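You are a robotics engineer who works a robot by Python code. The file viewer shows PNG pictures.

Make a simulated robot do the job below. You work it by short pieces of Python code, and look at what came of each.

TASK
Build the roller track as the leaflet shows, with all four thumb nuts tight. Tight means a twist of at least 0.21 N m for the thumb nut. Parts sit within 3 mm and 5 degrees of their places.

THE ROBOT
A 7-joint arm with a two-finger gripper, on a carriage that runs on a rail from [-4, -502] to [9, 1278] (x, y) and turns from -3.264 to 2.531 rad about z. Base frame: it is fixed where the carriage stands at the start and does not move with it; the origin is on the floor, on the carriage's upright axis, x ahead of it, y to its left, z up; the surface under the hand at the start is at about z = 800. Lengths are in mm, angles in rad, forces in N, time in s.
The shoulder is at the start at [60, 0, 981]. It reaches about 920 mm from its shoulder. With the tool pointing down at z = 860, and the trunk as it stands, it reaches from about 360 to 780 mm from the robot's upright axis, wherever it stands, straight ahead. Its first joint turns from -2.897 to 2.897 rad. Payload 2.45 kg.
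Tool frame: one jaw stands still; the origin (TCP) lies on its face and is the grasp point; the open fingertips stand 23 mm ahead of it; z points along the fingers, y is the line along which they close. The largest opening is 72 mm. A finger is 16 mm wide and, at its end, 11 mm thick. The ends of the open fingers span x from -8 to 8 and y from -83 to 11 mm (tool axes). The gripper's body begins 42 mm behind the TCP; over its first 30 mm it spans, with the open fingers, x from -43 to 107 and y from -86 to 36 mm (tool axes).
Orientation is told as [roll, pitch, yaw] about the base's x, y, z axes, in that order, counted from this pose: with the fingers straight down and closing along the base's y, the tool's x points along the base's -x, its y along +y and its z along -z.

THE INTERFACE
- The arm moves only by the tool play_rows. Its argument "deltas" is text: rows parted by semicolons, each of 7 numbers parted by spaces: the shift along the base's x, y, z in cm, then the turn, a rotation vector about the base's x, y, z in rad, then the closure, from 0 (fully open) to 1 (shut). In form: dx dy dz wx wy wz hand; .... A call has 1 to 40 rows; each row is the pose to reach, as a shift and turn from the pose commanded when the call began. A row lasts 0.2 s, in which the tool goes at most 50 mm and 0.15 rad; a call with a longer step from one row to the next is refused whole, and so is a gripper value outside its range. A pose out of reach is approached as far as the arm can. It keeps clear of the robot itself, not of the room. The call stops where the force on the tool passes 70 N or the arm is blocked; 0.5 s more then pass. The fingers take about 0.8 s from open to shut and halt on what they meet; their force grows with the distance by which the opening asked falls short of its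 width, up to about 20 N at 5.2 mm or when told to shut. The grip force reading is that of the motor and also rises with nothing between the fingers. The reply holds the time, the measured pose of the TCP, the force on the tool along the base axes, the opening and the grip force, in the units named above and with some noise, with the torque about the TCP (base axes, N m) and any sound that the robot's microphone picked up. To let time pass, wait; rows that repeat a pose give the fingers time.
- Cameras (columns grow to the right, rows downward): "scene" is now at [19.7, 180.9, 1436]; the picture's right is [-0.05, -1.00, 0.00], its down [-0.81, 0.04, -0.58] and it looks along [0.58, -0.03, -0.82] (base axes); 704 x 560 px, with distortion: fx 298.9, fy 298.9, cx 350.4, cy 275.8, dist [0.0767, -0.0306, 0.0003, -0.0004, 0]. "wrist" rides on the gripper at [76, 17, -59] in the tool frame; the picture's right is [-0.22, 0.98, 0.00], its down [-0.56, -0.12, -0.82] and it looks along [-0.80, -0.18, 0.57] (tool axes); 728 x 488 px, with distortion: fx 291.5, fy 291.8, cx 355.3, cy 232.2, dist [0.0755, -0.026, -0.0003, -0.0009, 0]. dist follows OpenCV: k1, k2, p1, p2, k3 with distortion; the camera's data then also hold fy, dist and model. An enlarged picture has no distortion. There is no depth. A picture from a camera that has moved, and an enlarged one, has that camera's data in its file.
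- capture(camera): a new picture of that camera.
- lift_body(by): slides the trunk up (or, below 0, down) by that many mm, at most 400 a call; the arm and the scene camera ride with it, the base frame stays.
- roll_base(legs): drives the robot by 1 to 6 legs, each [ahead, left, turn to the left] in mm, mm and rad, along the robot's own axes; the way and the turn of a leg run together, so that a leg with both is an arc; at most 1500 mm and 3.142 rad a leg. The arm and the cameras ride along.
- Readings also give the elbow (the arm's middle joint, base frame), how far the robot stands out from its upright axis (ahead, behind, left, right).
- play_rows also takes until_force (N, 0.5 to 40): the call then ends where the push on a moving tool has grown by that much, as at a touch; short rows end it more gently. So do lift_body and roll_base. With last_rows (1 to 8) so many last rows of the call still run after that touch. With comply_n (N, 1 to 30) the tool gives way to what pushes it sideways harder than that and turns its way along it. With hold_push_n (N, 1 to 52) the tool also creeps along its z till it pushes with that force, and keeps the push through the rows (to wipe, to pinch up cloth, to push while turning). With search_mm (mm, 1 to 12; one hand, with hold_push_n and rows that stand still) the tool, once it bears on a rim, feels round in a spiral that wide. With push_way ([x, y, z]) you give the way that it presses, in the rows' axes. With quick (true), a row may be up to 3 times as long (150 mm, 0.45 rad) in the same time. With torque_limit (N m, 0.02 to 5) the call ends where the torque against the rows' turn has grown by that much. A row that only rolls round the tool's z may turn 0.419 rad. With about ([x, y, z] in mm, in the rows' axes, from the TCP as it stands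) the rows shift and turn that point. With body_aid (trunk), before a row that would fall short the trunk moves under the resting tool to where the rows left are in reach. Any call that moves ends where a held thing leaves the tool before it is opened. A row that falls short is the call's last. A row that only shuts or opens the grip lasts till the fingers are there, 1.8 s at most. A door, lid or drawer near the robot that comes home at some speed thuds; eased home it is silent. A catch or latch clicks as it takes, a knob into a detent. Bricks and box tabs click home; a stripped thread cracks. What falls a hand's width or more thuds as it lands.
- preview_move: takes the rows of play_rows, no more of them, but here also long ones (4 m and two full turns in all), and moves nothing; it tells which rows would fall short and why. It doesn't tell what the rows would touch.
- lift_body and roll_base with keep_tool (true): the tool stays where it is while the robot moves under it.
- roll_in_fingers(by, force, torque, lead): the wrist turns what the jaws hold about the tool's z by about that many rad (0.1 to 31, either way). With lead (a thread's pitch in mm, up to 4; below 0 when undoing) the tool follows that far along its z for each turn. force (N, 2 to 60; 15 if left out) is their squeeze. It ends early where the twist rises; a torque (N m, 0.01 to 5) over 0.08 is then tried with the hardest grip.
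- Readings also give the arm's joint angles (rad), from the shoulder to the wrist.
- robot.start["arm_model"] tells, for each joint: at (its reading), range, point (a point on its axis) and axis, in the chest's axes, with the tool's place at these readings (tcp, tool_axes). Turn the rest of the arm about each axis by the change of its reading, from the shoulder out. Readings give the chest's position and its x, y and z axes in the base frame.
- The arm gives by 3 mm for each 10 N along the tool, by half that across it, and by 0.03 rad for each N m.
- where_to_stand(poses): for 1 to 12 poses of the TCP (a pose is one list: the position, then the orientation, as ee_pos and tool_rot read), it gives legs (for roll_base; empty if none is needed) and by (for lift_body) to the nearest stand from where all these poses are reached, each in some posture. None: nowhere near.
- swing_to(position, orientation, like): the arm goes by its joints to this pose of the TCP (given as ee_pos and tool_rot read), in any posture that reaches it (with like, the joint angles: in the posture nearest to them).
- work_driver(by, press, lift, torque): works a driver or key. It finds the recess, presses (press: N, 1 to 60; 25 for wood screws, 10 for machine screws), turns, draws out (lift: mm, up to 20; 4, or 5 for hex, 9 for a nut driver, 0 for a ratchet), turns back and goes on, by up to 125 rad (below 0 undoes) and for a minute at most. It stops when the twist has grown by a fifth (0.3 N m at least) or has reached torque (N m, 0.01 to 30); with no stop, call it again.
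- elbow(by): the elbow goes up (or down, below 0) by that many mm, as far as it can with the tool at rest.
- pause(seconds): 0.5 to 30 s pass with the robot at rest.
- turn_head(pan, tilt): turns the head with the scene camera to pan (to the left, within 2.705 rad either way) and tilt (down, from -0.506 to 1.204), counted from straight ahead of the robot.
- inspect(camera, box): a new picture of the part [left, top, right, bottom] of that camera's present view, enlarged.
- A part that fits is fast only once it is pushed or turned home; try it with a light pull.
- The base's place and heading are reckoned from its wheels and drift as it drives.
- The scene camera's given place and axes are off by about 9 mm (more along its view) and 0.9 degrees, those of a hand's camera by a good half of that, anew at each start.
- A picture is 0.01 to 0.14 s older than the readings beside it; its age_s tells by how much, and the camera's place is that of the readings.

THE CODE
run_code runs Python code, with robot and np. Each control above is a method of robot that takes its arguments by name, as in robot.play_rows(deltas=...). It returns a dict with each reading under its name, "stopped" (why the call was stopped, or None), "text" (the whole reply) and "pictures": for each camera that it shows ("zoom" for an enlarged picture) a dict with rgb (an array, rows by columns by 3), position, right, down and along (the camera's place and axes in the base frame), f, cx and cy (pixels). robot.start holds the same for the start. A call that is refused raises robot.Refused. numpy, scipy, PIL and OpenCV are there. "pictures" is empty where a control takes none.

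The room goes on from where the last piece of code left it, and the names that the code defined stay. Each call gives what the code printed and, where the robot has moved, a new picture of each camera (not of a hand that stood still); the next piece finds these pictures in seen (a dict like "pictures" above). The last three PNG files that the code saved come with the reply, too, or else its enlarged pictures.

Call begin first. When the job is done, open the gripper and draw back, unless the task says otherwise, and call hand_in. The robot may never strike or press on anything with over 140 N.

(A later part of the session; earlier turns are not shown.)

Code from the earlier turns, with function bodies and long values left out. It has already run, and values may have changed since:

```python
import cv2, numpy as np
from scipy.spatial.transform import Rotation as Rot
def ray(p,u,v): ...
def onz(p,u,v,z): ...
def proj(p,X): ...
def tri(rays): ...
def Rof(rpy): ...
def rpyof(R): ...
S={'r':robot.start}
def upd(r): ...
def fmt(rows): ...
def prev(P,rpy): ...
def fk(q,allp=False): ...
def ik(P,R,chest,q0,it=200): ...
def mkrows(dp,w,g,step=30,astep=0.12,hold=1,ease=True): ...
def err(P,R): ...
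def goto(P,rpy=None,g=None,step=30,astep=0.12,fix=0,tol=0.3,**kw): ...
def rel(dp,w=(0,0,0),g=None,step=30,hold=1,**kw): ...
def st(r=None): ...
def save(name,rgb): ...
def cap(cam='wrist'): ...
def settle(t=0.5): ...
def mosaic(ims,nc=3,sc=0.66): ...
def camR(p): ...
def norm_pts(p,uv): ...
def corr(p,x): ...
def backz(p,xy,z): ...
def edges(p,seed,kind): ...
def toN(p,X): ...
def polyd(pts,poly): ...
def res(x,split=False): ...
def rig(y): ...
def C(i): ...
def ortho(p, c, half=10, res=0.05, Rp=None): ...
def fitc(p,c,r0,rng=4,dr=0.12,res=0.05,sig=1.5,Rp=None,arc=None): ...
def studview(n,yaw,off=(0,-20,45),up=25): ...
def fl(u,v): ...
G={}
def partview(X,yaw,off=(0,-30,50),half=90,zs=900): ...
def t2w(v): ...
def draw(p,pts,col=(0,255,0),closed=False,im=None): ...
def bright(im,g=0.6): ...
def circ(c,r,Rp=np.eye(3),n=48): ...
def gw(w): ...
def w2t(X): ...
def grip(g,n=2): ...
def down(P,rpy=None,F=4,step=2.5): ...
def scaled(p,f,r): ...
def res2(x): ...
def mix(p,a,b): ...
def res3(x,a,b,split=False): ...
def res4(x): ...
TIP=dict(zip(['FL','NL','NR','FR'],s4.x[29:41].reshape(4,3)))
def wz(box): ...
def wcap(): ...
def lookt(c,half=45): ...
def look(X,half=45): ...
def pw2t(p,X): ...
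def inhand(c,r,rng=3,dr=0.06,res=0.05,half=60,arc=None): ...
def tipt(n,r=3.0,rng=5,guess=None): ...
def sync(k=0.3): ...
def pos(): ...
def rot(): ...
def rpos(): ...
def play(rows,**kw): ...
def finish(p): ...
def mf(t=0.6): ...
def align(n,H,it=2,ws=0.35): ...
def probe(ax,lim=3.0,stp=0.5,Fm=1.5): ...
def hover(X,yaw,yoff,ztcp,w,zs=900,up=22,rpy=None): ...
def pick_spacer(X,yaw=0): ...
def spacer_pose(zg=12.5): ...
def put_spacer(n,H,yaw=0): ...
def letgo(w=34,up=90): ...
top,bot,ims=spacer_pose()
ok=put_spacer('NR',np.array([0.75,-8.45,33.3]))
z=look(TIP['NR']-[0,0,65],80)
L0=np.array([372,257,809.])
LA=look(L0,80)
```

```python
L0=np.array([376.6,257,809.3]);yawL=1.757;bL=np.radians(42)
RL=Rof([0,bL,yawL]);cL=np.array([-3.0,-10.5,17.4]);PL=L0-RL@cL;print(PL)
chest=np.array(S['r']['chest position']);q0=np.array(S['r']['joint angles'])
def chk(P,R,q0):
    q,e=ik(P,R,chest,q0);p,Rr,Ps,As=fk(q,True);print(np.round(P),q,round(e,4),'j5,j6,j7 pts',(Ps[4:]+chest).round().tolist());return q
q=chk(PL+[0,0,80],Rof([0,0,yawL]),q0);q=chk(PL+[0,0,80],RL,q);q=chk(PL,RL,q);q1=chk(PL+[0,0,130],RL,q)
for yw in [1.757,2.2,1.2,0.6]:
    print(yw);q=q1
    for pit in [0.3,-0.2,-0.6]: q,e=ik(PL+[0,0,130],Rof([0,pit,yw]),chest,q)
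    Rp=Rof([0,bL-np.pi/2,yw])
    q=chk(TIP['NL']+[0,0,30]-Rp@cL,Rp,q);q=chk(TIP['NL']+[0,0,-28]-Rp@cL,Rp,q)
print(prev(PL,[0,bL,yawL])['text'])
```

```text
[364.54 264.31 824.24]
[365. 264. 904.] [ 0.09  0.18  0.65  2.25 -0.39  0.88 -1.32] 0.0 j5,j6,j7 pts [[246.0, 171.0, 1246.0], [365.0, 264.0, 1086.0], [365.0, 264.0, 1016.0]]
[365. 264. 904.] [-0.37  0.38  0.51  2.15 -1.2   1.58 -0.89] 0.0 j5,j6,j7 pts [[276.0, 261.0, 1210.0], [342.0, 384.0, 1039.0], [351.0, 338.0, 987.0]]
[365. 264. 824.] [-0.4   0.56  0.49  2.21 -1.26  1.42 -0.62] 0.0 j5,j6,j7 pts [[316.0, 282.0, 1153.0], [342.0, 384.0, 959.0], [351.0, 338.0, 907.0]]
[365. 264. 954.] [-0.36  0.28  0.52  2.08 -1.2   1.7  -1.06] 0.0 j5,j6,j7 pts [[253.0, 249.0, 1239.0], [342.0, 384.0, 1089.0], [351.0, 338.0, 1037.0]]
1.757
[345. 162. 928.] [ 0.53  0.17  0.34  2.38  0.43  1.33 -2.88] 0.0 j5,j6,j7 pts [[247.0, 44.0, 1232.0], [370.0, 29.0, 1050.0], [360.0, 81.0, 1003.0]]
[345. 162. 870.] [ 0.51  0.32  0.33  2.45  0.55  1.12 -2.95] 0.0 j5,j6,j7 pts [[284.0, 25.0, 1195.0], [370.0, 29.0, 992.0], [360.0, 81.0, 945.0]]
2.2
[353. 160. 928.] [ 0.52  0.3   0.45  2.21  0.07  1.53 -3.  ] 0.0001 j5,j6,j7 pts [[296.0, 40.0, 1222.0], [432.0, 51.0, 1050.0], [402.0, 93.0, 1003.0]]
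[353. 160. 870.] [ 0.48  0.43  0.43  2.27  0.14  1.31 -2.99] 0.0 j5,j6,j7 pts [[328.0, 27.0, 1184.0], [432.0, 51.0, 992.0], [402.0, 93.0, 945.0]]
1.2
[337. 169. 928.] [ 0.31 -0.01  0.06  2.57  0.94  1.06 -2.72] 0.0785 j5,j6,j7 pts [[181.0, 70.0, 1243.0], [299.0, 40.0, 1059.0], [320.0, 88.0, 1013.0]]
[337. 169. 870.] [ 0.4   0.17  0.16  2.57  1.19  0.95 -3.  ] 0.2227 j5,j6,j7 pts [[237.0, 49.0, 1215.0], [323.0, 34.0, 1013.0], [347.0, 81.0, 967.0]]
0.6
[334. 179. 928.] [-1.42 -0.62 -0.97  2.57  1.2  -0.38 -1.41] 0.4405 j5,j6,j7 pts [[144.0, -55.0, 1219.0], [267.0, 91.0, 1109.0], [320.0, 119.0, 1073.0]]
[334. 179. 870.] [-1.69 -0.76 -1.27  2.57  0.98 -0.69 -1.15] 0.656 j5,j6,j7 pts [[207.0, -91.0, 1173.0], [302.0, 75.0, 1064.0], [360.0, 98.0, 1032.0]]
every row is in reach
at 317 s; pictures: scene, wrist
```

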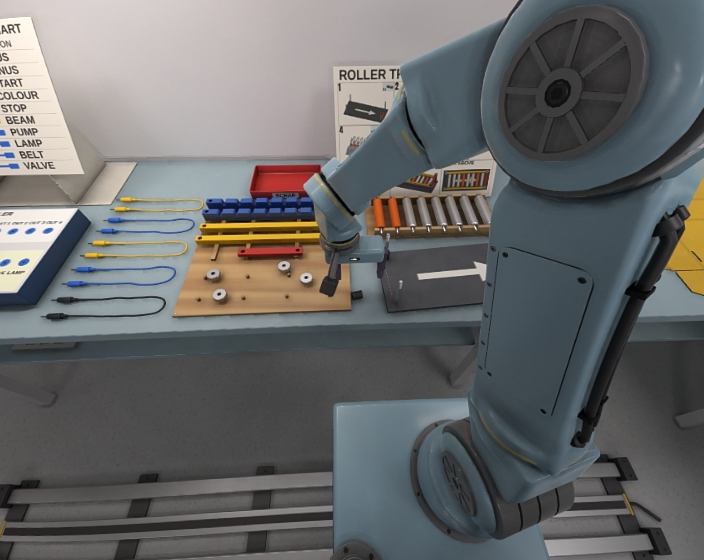

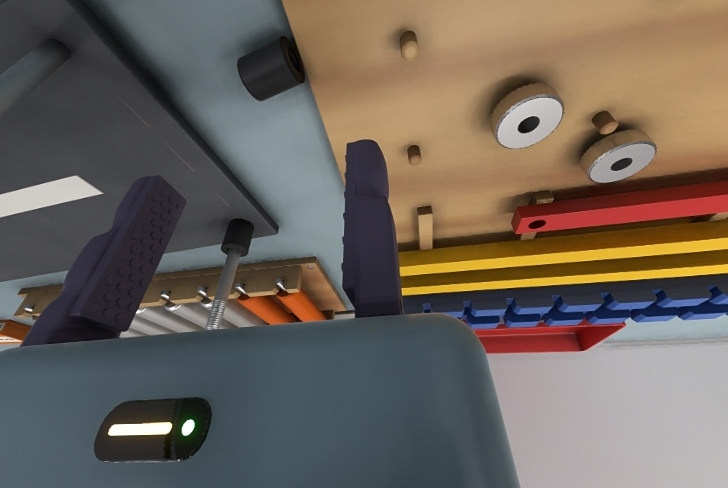

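```python
for yw in [-1.57,-1.9]:
    print(yw);q=q1
    for pit,y_ in [(0.3,1.2),(0,0.3),(0,-0.6),(-0.3,-1.3),(-0.6,yw)]: q,e=ik(PL+[0,0,130],Rof([0,pit,y_]),chest,q)
    Rp=Rof([0,bL-np.pi/2,yw])
    q=chk(TIP['NL']+[0,0,30]-Rp@cL,Rp,q);q=chk(TIP['NL']+[0,0,-28]-Rp@cL,Rp,q)
goto([380,285,950],[0,0,0],g=gw(30));goto([370,270,950],[0,0,yawL]);goto(PL+[0,0,80],RL);goto(PL+[0,0,35],RL);settle();st()
z=look(L0,70);save('a.png',bright(z['rgb']))
Rl=Rot.from_euler('z',yawL-np.pi/2).as_matrix()
im=bright(ortho(z,L0,25,0.08,Rl));c=im.shape[0]//2;cv2.rectangle(im,(c-int(11/.08),c-int(9/.08)),(c+int(11/.08),c+int(9/.08)),(0,255,0),1);save('c.png',im)
```

```text
-1.57
[363. 194. 928.] [-0.41  0.29  0.28  2.2  -1.19  1.63  2.18] 0.0 j5,j6,j7 pts [[266.0, 233.0, 1223.0], [363.0, 329.0, 1050.0], [363.0, 277.0, 1003.0]]
[363. 194. 870.] [-0.42  0.41  0.28  2.26 -1.19  1.48  2.39] 0.0 j5,j6,j7 pts [[296.0, 247.0, 1185.0], [363.0, 329.0, 992.0], [363.0, 277.0, 945.0]]
-1.9
[367. 189. 928.] [-0.37  0.35  0.23  2.09 -1.08  1.77  2.23] 0.0 j5,j6,j7 pts [[299.0, 228.0, 1217.0], [411.0, 317.0, 1050.0], [394.0, 268.0, 1003.0]]
[367. 189. 870.] [-0.36  0.46  0.24  2.15 -1.05  1.6   2.41] 0.0 j5,j6,j7 pts [[327.0, 239.0, 1180.0], [411.0, 317.0, 992.0], [394.0, 268.0, 945.0]]
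t 326.0 pos [365.2, 265.0, 859.7] rot [-0.001, 0.726, 1.759] F [0.0, 0.3, -0.4] T [-0.04, 0.01, 0.03] w 29.8 0.0 q [-0.471, 0.452, 0.394, 2.187, -1.182, 1.433, -0.763]
   > mean force: [-0.2, -0.16, 0.26]
at 326 s; pictures: scene, wrist, a.png, c.png
```

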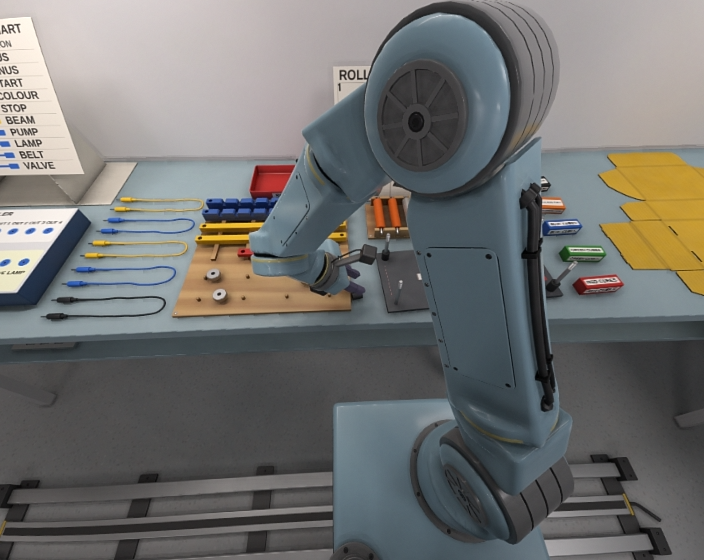

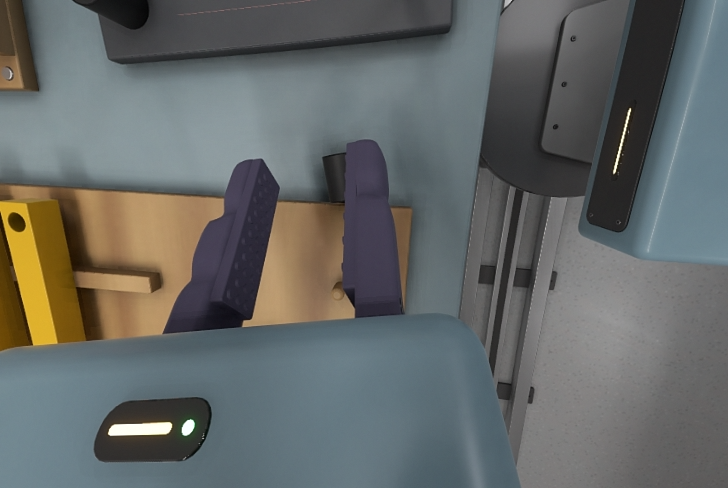

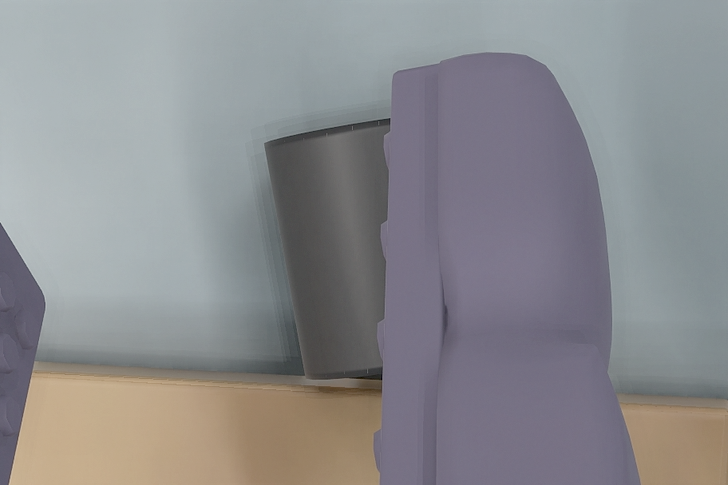

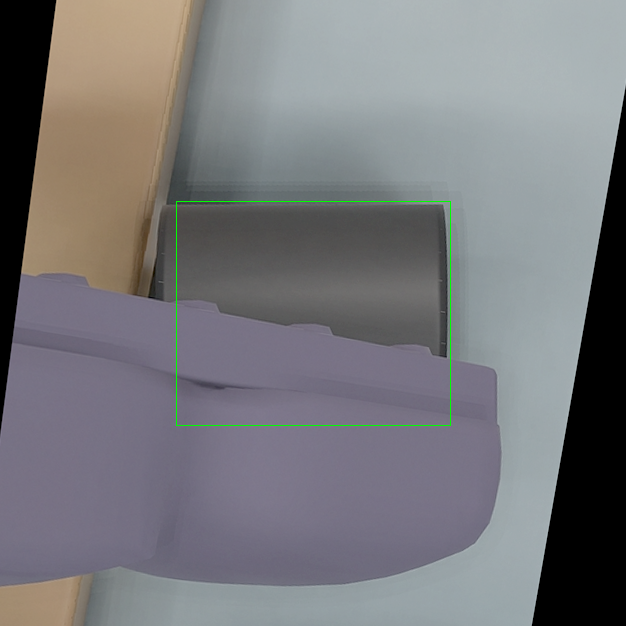

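```python
P=PL+[-0.8,0.3,0]
goto(P+[0,0,14],RL,step=8)
r=down(P,F=3,step=1.5);print(mf());st()
z=lookt([-3,-10,17],70);save('a.png',bright(z['rgb']))
```

```text
[ 0.42  0.06 -0.21]
t 330.6 pos [364.9, 264.8, 822.8] rot [0.003, 0.736, 1.761] F [-0.4, -0.4, -0.6] T [0.04, 0.02, 0.0] w 29.8 0.0 q [-0.468, 0.539, 0.41, 2.206, -1.225, 1.382, -0.642]
   > mean force: [0.42, 0.06, -0.21]
at 331 s; pictures: scene, wrist, a.png
```

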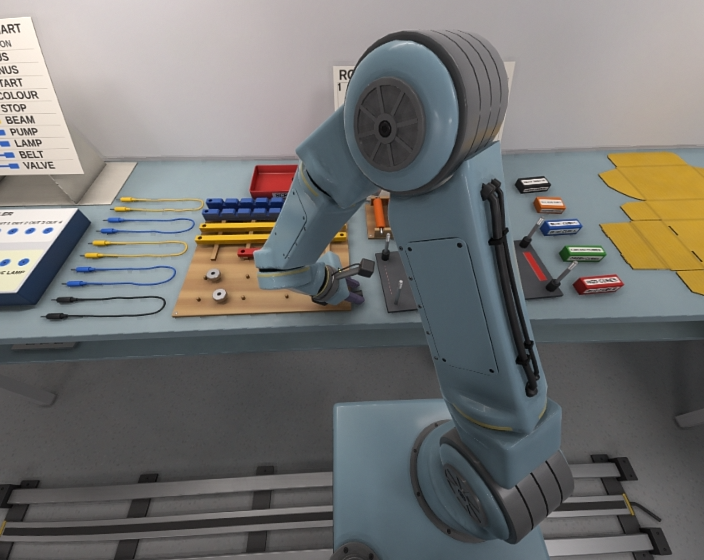

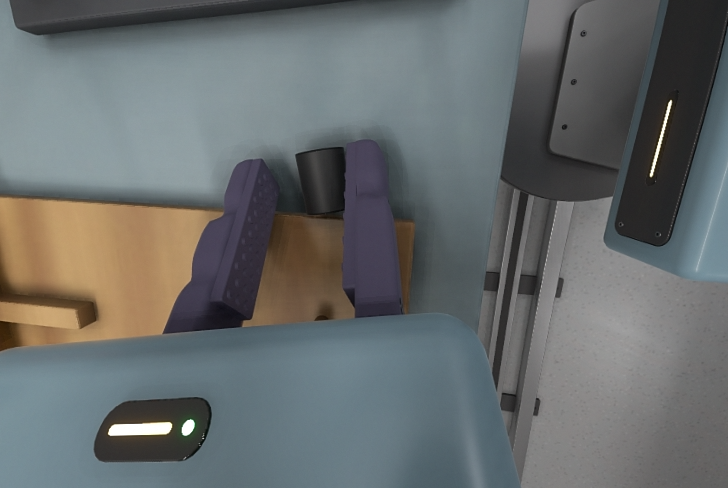

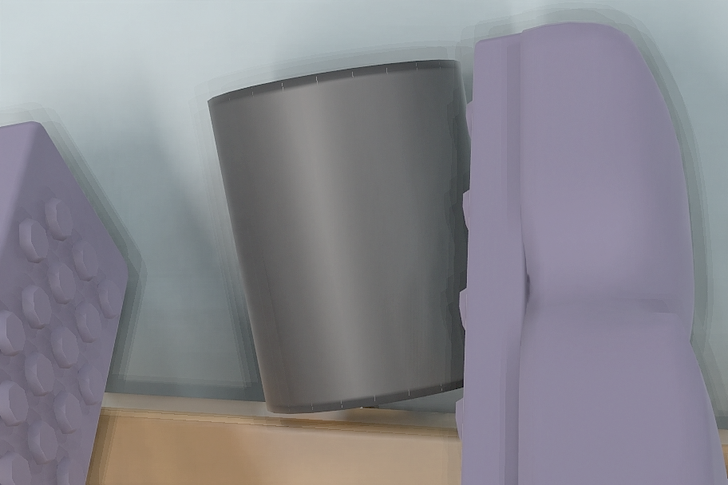

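```python
rel(rot()@[0,-2.0,0]+[0,0,-0.5],step=1,until_force=3);print(mf())
grip(1.0);print(mf());st()
rel([0,0,15],step=4);rel([0,0,60],step=15);settle();st()
z=lookt([-3,-10,17],70)
axL=np.array([np.cos(bL),0,np.sin(bL)])   # spacer axis in the tool, toward the end that will be down
upL=np.array([np.sin(bL),0,-np.cos(bL)])
RpL=np.stack([upL,[0,1,0],np.cross(upL,[0,1,0])],1)
im=bright(z['rgb']);c=np.array([-2.5,-8.3,16.5])
for sgn in (-1,1): im=draw(z['T'],circ(c+sgn*10.5*axL,9,RpL),im=im)
save('a.png',im)
```

```text
[-0.16  0.04  0.02]
[ 0.27 -0.07 -0.21]
t 334.2 pos [366.8, 264.8, 823.7] rot [0.003, 0.736, 1.761] F [-0.2, 0.1, 0.2] T [-0.03, -0.02, -0.01] w 16.0 20.0 q [-0.468, 0.543, 0.408, 2.201, -1.225, 1.386, -0.648]
   > mean force: [0.27, -0.07, -0.21]
t 337.9 pos [365.7, 266.3, 899.2] rot [0.003, 0.736, 1.761] F [-0.1, 0.7, 0.8] T [-0.03, -0.01, 0.02] w 16.0 19.9 q [-0.454, 0.377, 0.415, 2.143, -1.176, 1.541, -0.894]
   > mean force: [-0.27, 0.37, 0.15]
at 338 s; pictures: scene, wrist, a.png
```

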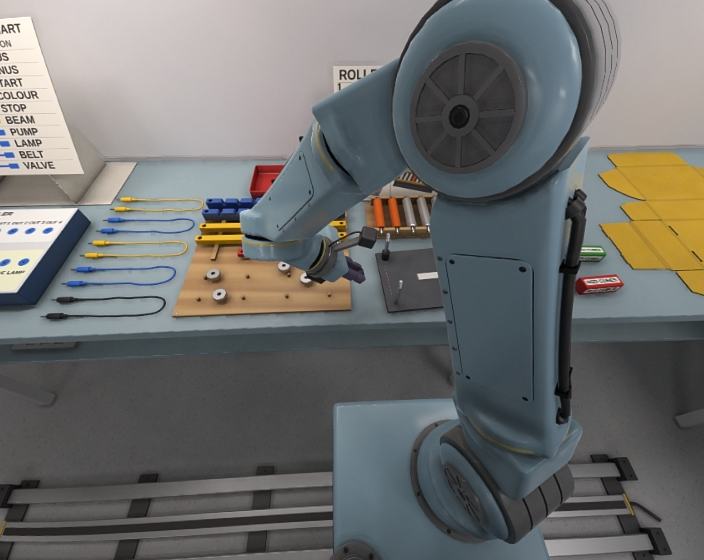

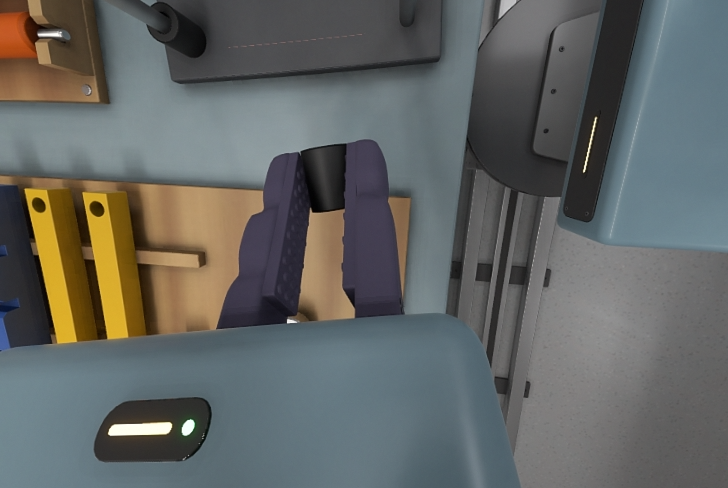

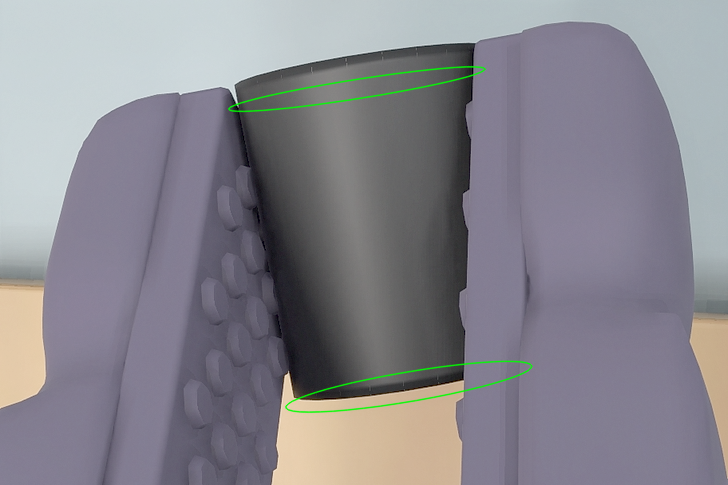

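```python
cS=c+1.2*axL;HS=cS+11*axL
goto([380,270,965],RL);goto([390,270,965],[0,0,1.3]);goto([390,270,965],[0,0,-0.3]);goto([390,270,965],[0,0,-1.65])
RP=Rof([0,bL-np.pi/2,-1.65]);print(RP@axL)
goto([390,250,965],RP);st()
P=TIP['NL']+[0,0,30]-RP@HS;goto(P,RP,step=15);P=TIP['NL']+[0,0,8]-RP@HS;goto(P,RP,step=8);settle();st()
z=lookt(HS,90);im=bright(z['rgb'])
for sgn in (-1,1): im=draw(z['T'],circ(cS+sgn*10.5*axL,9,RpL),im=im)
im=draw(z,circ(TIP['NL'],3),(255,0,0),im=im);im=draw(z,circ(TIP['NL']-[0,0,19],4),(255,0,0),im=im)
save('a.png',im[::-1,::-1])
r=robot.inspect(camera='scene',box=[370,240,440,310]);save('b.png',bright(r['pictures']['zoom']['rgb']))
```

```text
[ 0.  0. -1.]
t 351.0 pos [389.7, 251.1, 965.8] rot [0.008, -0.837, -1.655] F [0.0, 0.8, -0.1] T [0.03, 0.01, 0.02] w 16.0 19.6 q [-0.637, 0.344, 0.079, 1.941, -1.168, 1.866, 2.005]
   > joints allow a turn about the tool's z of: [1.047, -5.061]
t 354.4 pos [362.7, 190.7, 918.8] rot [-0.005, -0.836, -1.649] F [-0.2, -1.1, -0.1] T [0.03, 0.01, 0.0] w 16.0 20.0 q [-0.569, 0.309, 0.066, 2.189, -1.105, 1.593, 2.19]
   > mean force: [-0.3, -0.05, -0.12]
at 354 s; pictures: scene, wrist, a.png, b.png
```

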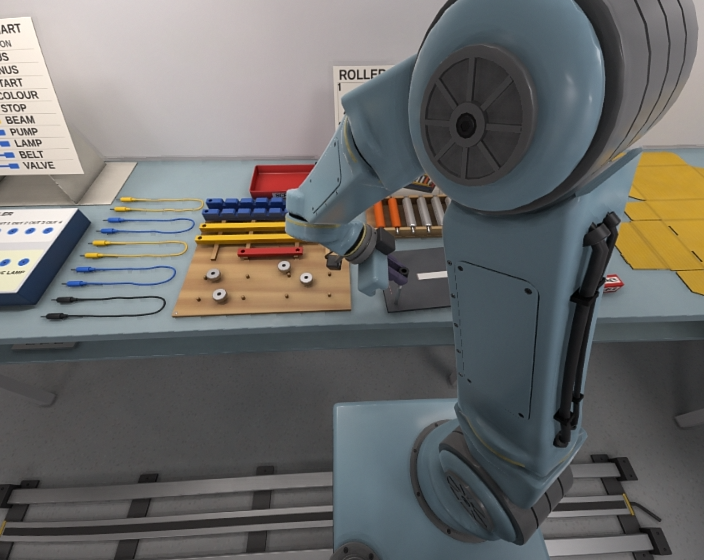

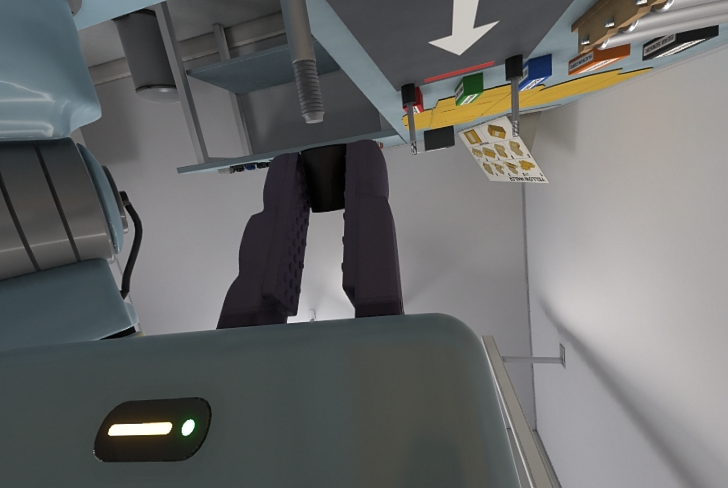

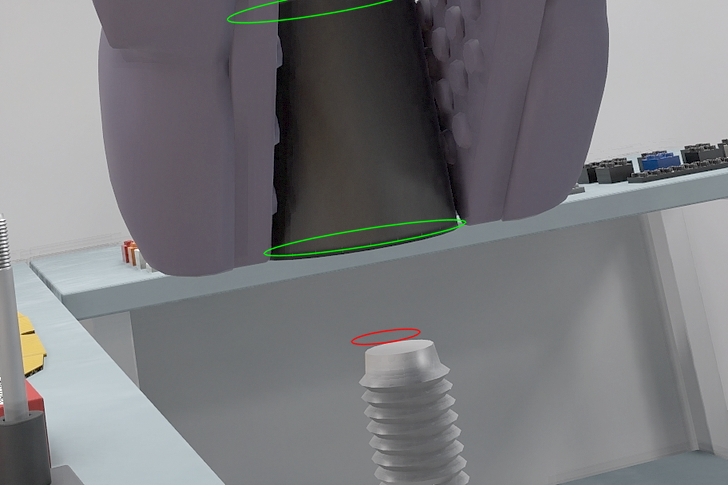

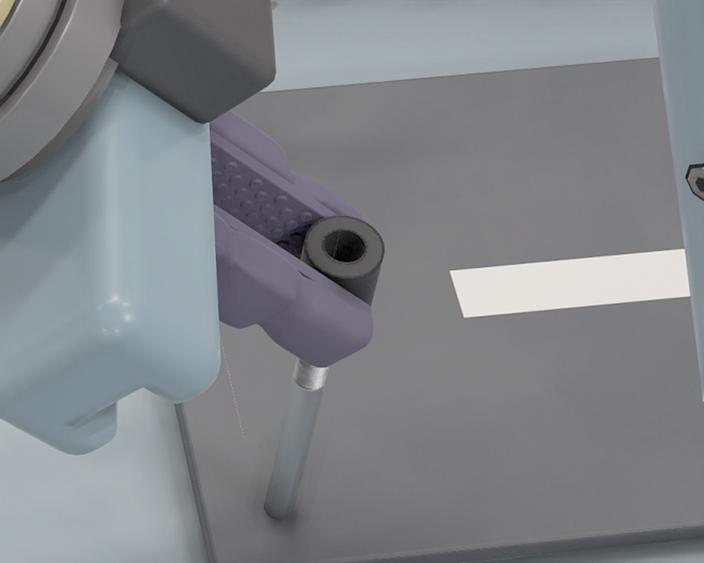

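```python
o,d=ray(z['T'],727-399,z['rgb'].shape[0]-1-346);t=((HS-o)@upL)/(d@upL);tp=o+t*d;print(tp-HS,(tp-HS)@axL)
dy=(tp-HS)[1]-0.3
rel(rot()@[0,dy,0]+[0,1.2,0]);settle()
z=lookt(HS,90);save('a.png',bright(z['rgb'])[::-1,::-1])
r=robot.inspect(camera='scene',box=[370,240,440,310]);save('b.png',bright(r['pictures']['zoom']['rgb']))
r=rel([0,0,-36],step=1.2,until_force=3);print(mf(),rpos(),'depth',TIP['NL'][2]-(rpos()+rot()@HS)[2])
z=lookt(HS,90);save('c.png',bright(z['rgb'])[::-1,::-1])
```

```text
[ 6.73 -1.42  6.06] 9.058858732532372
STOPPED: stopped in row 11: the force on the tool changed by as much as was asked; the commanded pose now lies on the row's line, as far along as the tool got
[ 0.23 -0.33  0.29] [361.1 192.2 907.9] depth 2.227275555454071
at 359 s; pictures: scene, wrist, a.png, b.png, c.png
```

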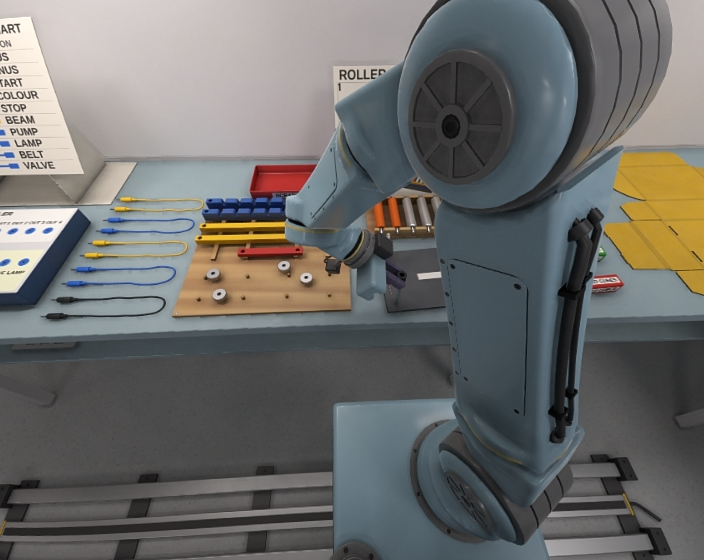

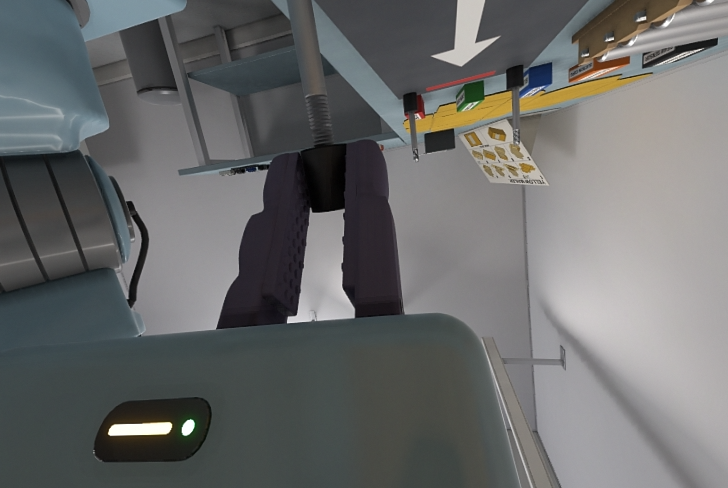

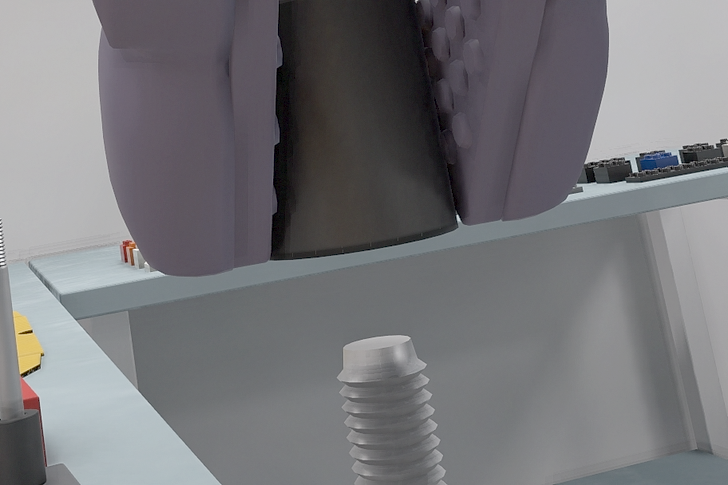

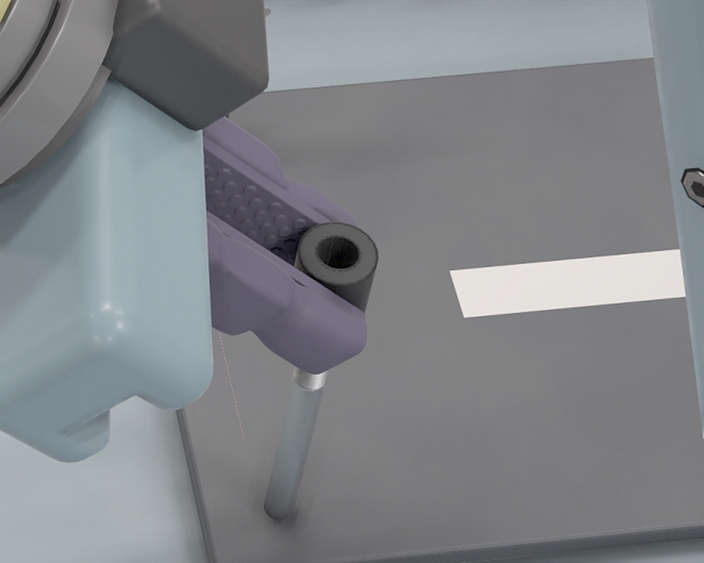

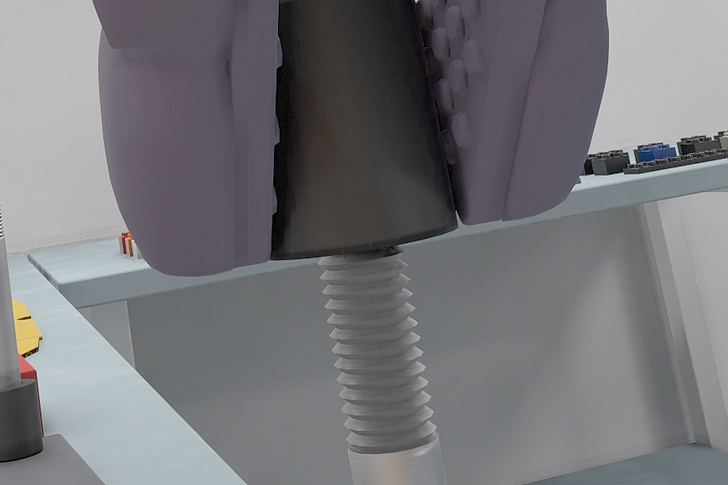

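```python
def wiggle(pre=1.3,radii=(0.8,1.3,1.8,2.3),F0=0.0,n=8,verbose=True):
    # light preload, then growing circles; True once the push is gone
    rel([0,0,-pre],hold=0);F=mf(0.5)
    if verbose: print(' pre',F)
    if F[2]-F0<1.0:
        rel([0,0,-0.8],hold=0);F=mf(0.5);pre+=0.8
        if verbose: print(' pre',F)
        if F[2]-F0<1.0: return True
    for r_ in radii:
        rows=[[r_*np.cos(t)/10,r_*np.sin(t)/10,0,0,0,0,S['g']] for t in np.arange(n+1)*2*np.pi/n]+[[0,0,0,0,0,0,S['g']]]
        play(rows);F=mf(0.5)
        if verbose: print(' circle',r_,F)
        if F[2]-F0<0.9: return True
    rel([0,0,pre],hold=0);return False
def relax(k=0.2,F0=np.zeros(3),th=0.8):
    F=mf(0.5)-F0
    if np.linalg.norm(F[:2])>th: rel(np.r_[F[:2]*k+0.25*F[:2]/np.linalg.norm(F[:2]),0],hold=0)
    return F
def dep(): return TIP['NL'][2]-(rpos()+rot()@HS)[2]
print(wiggle());print(relax(),dep())
r=rel([0,0,-(36-dep())],step=1.2,until_force=3);print(mf(),dep())
z=lookt(HS,90);save('c.png',bright(z['rgb'])[::-1,::-1])
```

```text
pre [ 0.48 -0.84  0.15]
 pre [ 0.46 -0.24  0.12]
True
[ 0.07 -0.34  0.08] 3.116001263803014
[0.   0.11 0.03] 37.21769208956812
at 368 s; pictures: scene, wrist, c.png
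```

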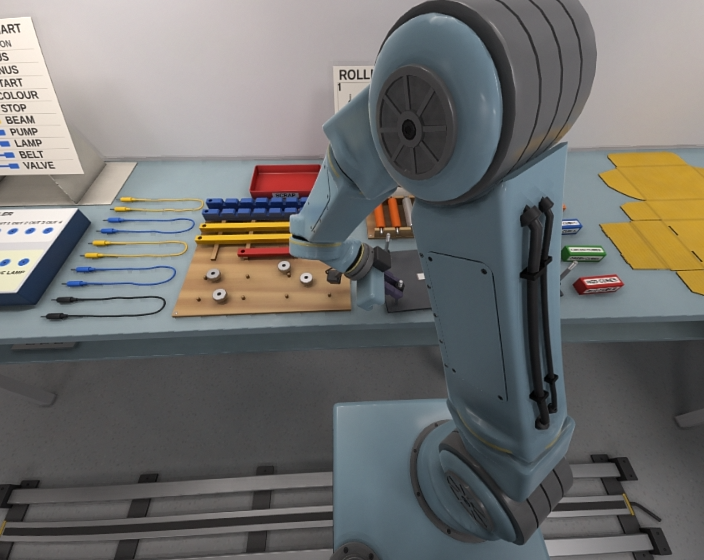

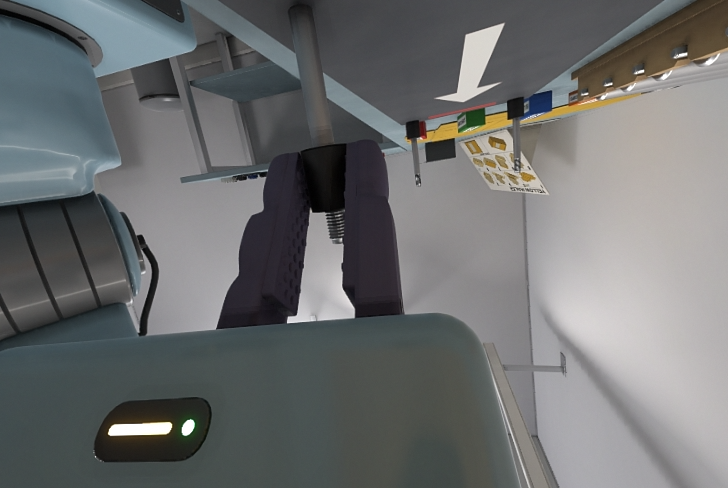

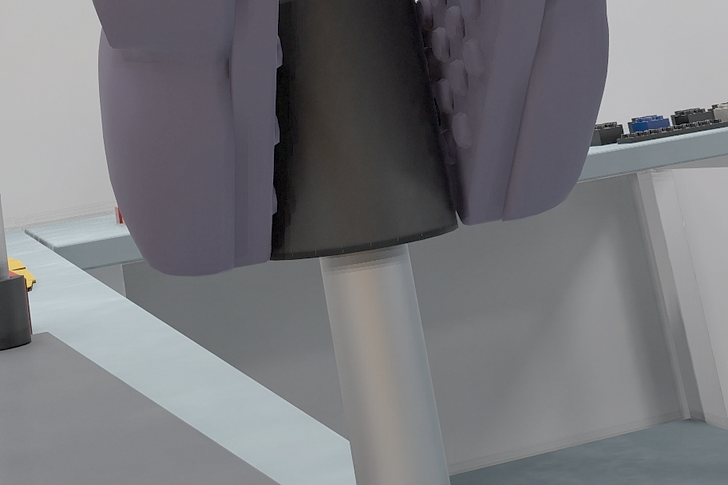

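```python
r=rel([0,0,-6],step=1.5,until_force=3)
r=grip(gw(30));st()
rel(rot()@[0,2,0]);rel([0,15,25],step=10);goto([385,250,960],step=20);goto([400,260,965],[0,0,-1.6]);settle();st()
z=look(TIP['NL']-[0,0,65],70);save('a.png',bright(z['rgb'])[::-1,::-1])
goto([470,300,950],[0,0,0],g=0.0);goto([545,330,915],[0,0,0]);settle();RV1=wcap();st()
```

```text
STOPPED: stopped in row 6: the force on the tool changed by as much as was asked; the commanded pose now lies on the row's line, as far along as the tool got
t 370.6 pos [361.3, 191.7, 869.0] rot [-0.006, -0.836, -1.647] F [1.1, -0.4, -0.3] T [-0.01, -0.02, 0.0] w 29.9 0.0 q [-0.571, 0.412, 0.073, 2.234, -1.079, 1.449, 2.351]
   > mean force: [0.1, -0.26, -0.16]
   > joints allow a turn about the tool's z of: [0.698, -5.411]
t 377.1 pos [400.1, 261.6, 965.1] rot [0.001, 0.001, -1.605] F [0.2, -0.6, 0.0] T [0.02, -0.04, -0.01] w 29.9 0.1 q [-0.347, 0.122, 0.106, 2.053, -0.325, 1.133, 1.758]
   > mean force: [0.31, 0.13, -0.02]
t 382.9 pos [543.9, 330.3, 914.4] rot [0.002, -0.004, -0.001] F [0.1, 0.0, 0.8] T [-0.03, 0.0, 0.01] w 71.5 0.0 q [-0.251, 0.545, 0.286, 1.585, -0.506, 1.213, 0.251]
   > mean force: [0.19, -0.15, 0.12]
at 383 s; pictures: scene, wrist, a.png
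```

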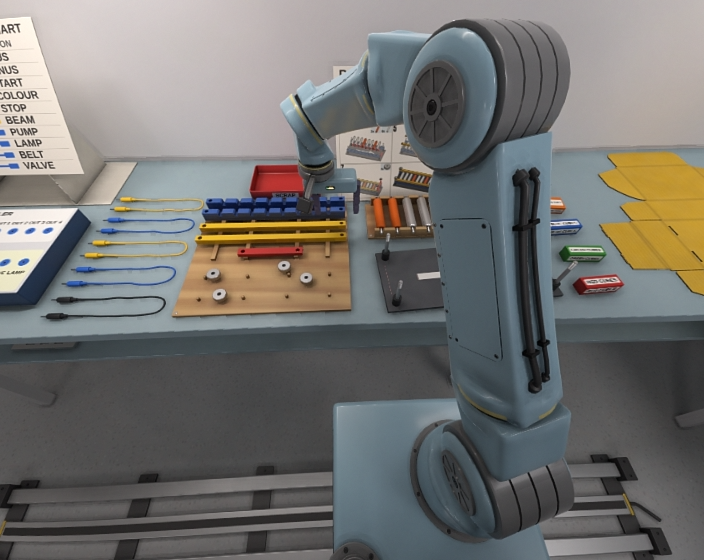

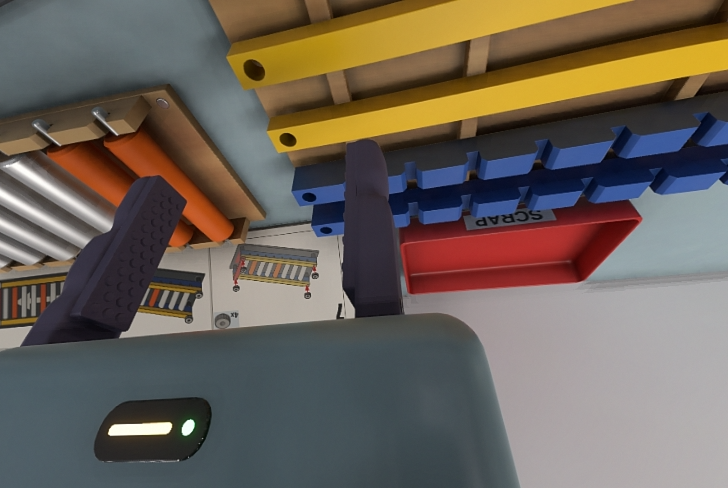

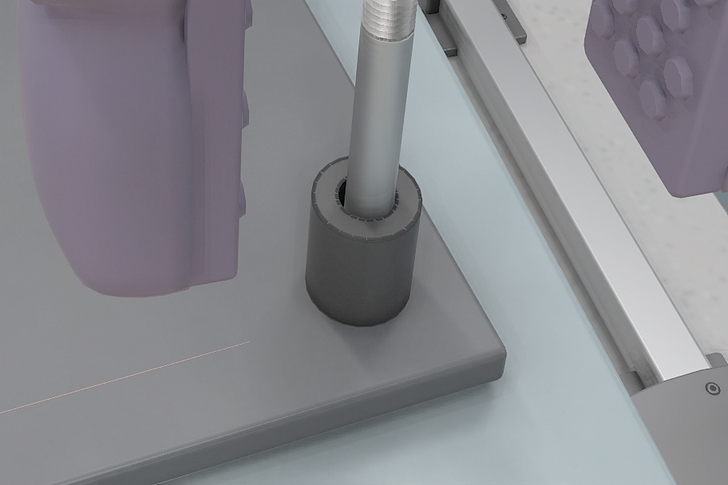

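```python
print(onz(RV1,308,197,836),onz(RV1,325,230,836),onz(RV1,254,70,826),onz(RV1,288,140,826))
goto([590,320,885],[0,0,0]);settle();RV2=wcap()
g=onz(RV1,308,197,836)
zA1=look(g+[15,10,0],110);save('a.png',bright(zA1['rgb'])[::-1,::-1])
goto([610,300,885],[0,0,1.5]);settle();st();zA2=look(g+[15,10,0],110);save('b.png',bright(zA2['rgb'])[::-1,::-1])
```

```text
[617.95 282.13 836.  ] [658.9  282.07 836.  ] [535.65 283.32 826.  ] [577.01 283.2  826.  ]
t 388.1 pos [610.6, 299.9, 884.3] rot [0.0, 0.0, 1.498] F [0.5, 0.3, 0.7] T [0.0, -0.03, -0.02] w 71.5 0.1 q [-0.016, 0.742, 0.579, 1.412, -0.792, 1.312, -1.204]
   > mean force: [-0.29, -0.05, -0.25]
at 388 s; pictures: scene, wrist, a.png, b.png
```

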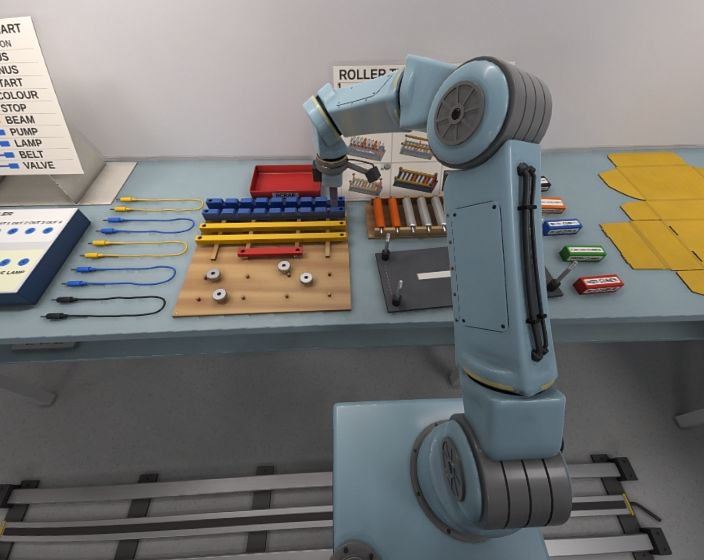

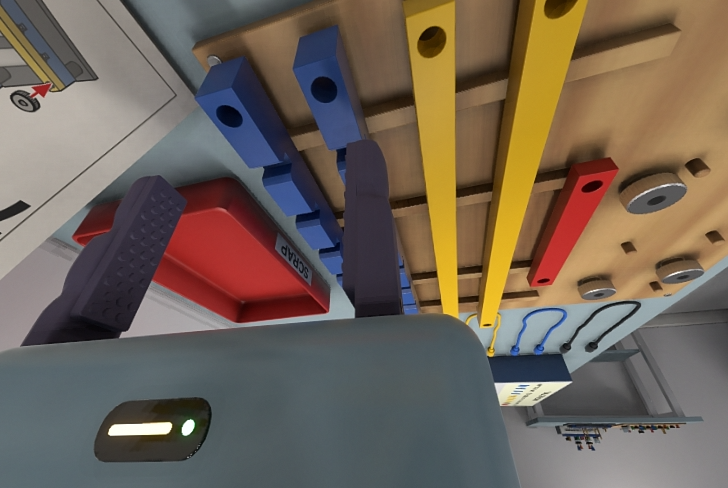

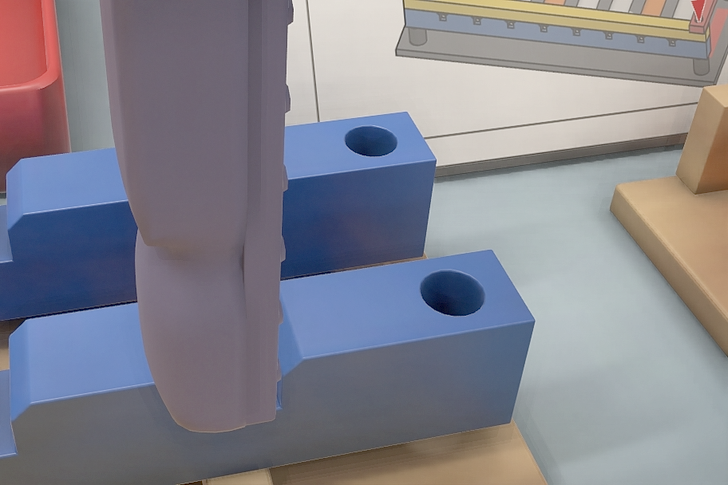

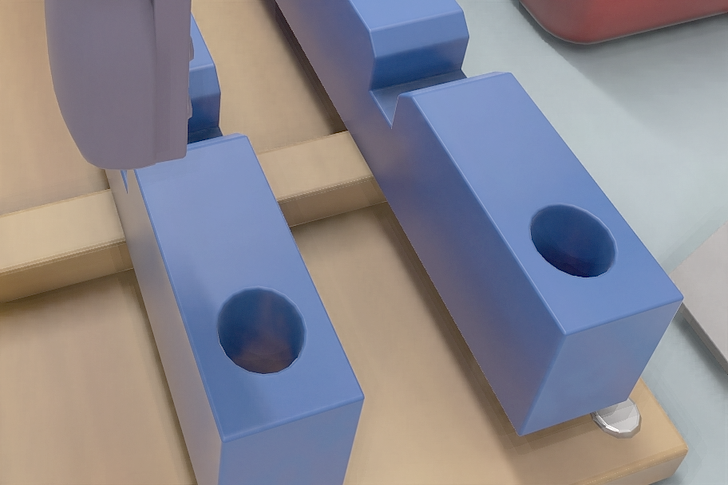

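```python
def hole2(views,g,r=4.6):
    fs=[fitc(v,g,r,rng=5,dr=0.12) for v in views];X,e=tri([f['ray'] for f in fs])
    print([ (f['X'].round(1).tolist(),round(f['r'],2)) for f in fs],'->',X,np.round(e,2));return X,fs
ims=[]
B1R,fs=hole2([zA1,zA2],[618,282,836.]);ims+=[f['im'] for f in fs]
B2R,fs=hole2([zA1,zA2],[659,282,836.]);ims+=[f['im'] for f in fs]
def F2(p,u,v): return ray(p,727-u,p['rgb'].shape[0]-1-v)
for nm,a,b in [('near top corner',(535,320),(222,440)),('far top corner',(493,250),(365,397)),('rail2 near top',(437,159),(565,334)),('rail2 near bottom',(424,255),(521,436)),('rail2 far top',(407,112),(683,298))]:
    print(nm,tri([F2(zA1,*a),F2(zA2,*b)]))
goto([590,320,900],[0,0,0.6],g=gw(40));goto([560,450,900],[0,0,0]);settle();RV3=wcap()
goto([575,600,885],[0,0,0.0]);settle();st();zB1=look([635,605,836],120);save('a.png',bright(zB1['rgb'])[::-1,::-1]);RV4=wcap()
save('m.png',mosaic(ims,4,1))
save('b.png',bright(ortho(RV3,[620,447,836],(30,185),0.3)))
```

```text
[([619.0, 283.0, 836.0], np.float64(5.02)), ([616.6, 286.0, 836.0], np.float64(5.05))] -> [615.94 284.52 839.14] [0.17 0.17]
[([660.4, 282.8, 836.0], np.float64(5.0)), ([658.4, 285.9, 836.0], np.float64(5.1))] -> [656.45 284.36 839.07] [0.03 0.03]
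near top corner (array([607.89, 274.63, 839.18]), [0.17178361720653848, 0.1717836172065706])
far top corner (array([623.81, 274.37, 839.01]), [0.014157487351929923, 0.014157487351931787])
rail2 near top (array([648.41, 274.34, 839.11]), [0.037796432422832114, 0.037796432422716526])
rail2 near bottom (array([648.5 , 274.15, 815.36]), [0.013497285613910946, 0.013497285614085832])
rail2 far top (array([664.3 , 274.31, 838.8 ]), [0.017089354251490007, 0.017089354251764298])
t 399.2 pos [573.6, 600.1, 884.3] rot [0.0, -0.002, 0.0] F [0.4, 0.6, 0.6] T [0.0, -0.01, -0.03] w 39.7 0.2 q [-0.89, 1.332, -1.449, 0.257, 0.606, 2.211, -0.155]
   > mean force: [-0.25, 0.04, -0.03]
at 399 s; pictures: scene, wrist, a.png, m.png, b.png
```

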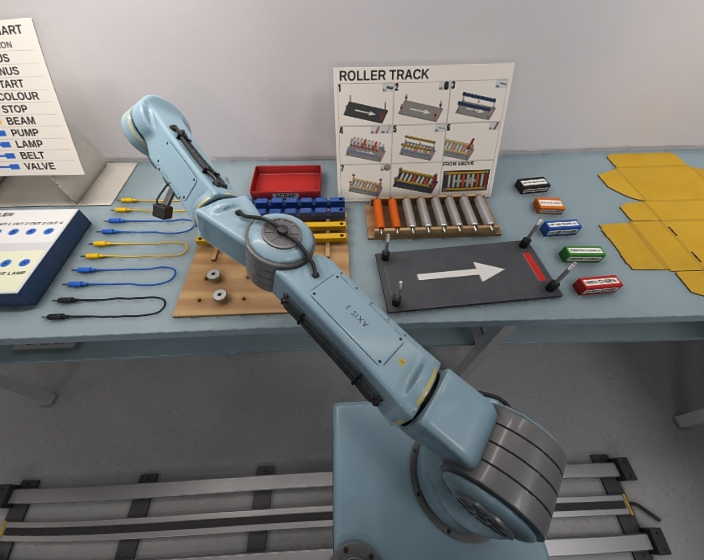

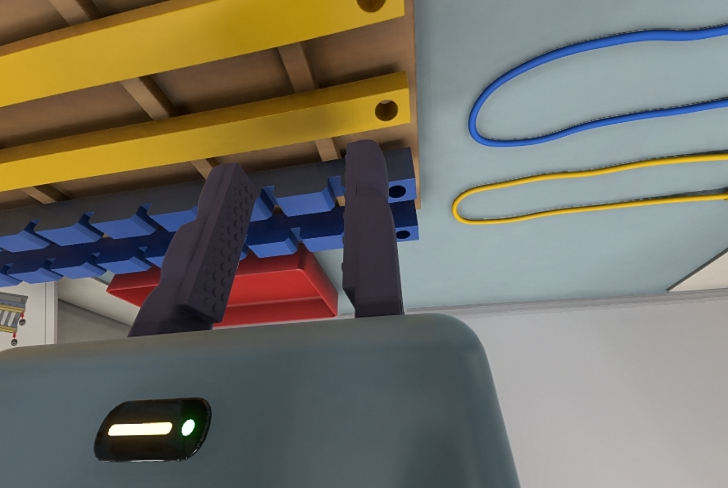

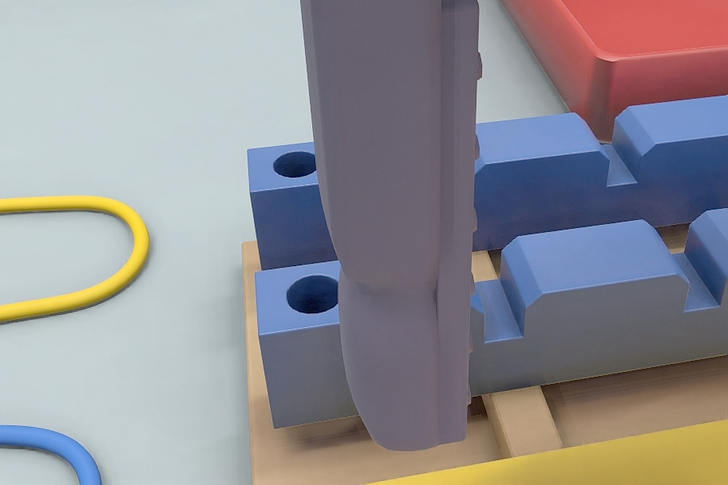

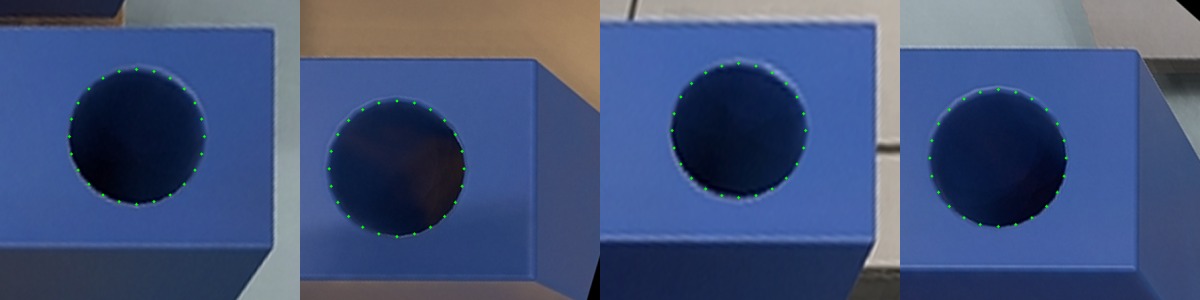

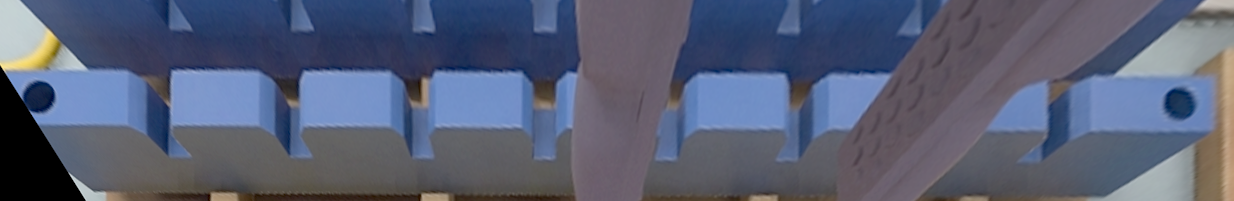

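```python
print(S['r']['elbow'])
goto([540,520,920],[0,0,0]);st();print(S['r']['elbow'])
r=upd(robot.elbow(by=200));sync(0.5);st();print(S['r']['elbow'])
im=bright(ortho(RV3,[617,449.5,839],(22,185),0.25))
for k in range(8):
    u=int((185+(k-3.5)*38)/0.25);cv2.line(im,(u,30),(u,140),(0,255,0),1)
for y in (-165,165):
    u=int((185+y)/0.25);cv2.line(im,(u,30),(u,140),(255,0,0),1)
save('b.png',im)
```

```text
[337.1, 382.9, 994.3]
t 400.8 pos [540.7, 518.6, 918.9] rot [0.0, -0.002, 0.0] F [0.3, 0.1, 0.5] T [0.0, 0.01, 0.0] w 39.7 0.1 q [-1.21, 1.133, -1.386, 1.073, 0.445, 1.988, -0.492]
   > joints allow a turn about the tool's z of: [4.189, -3.316]
[226.7, 433.3, 1066.1]
t 403.1 pos [541.1, 518.7, 918.9] rot [0.0, -0.002, 0.0] F [0.0, 0.4, 0.7] T [0.02, 0.01, 0.0] w 39.7 0.0 q [-0.915, 0.822, -0.417, 1.07, -0.147, 1.553, 0.079]
   > out of reach, approached as far as the arm can: row 1
[270.0, 341.2, 1150.9]
at 403 s; pictures: scene, wrist, b.png
```

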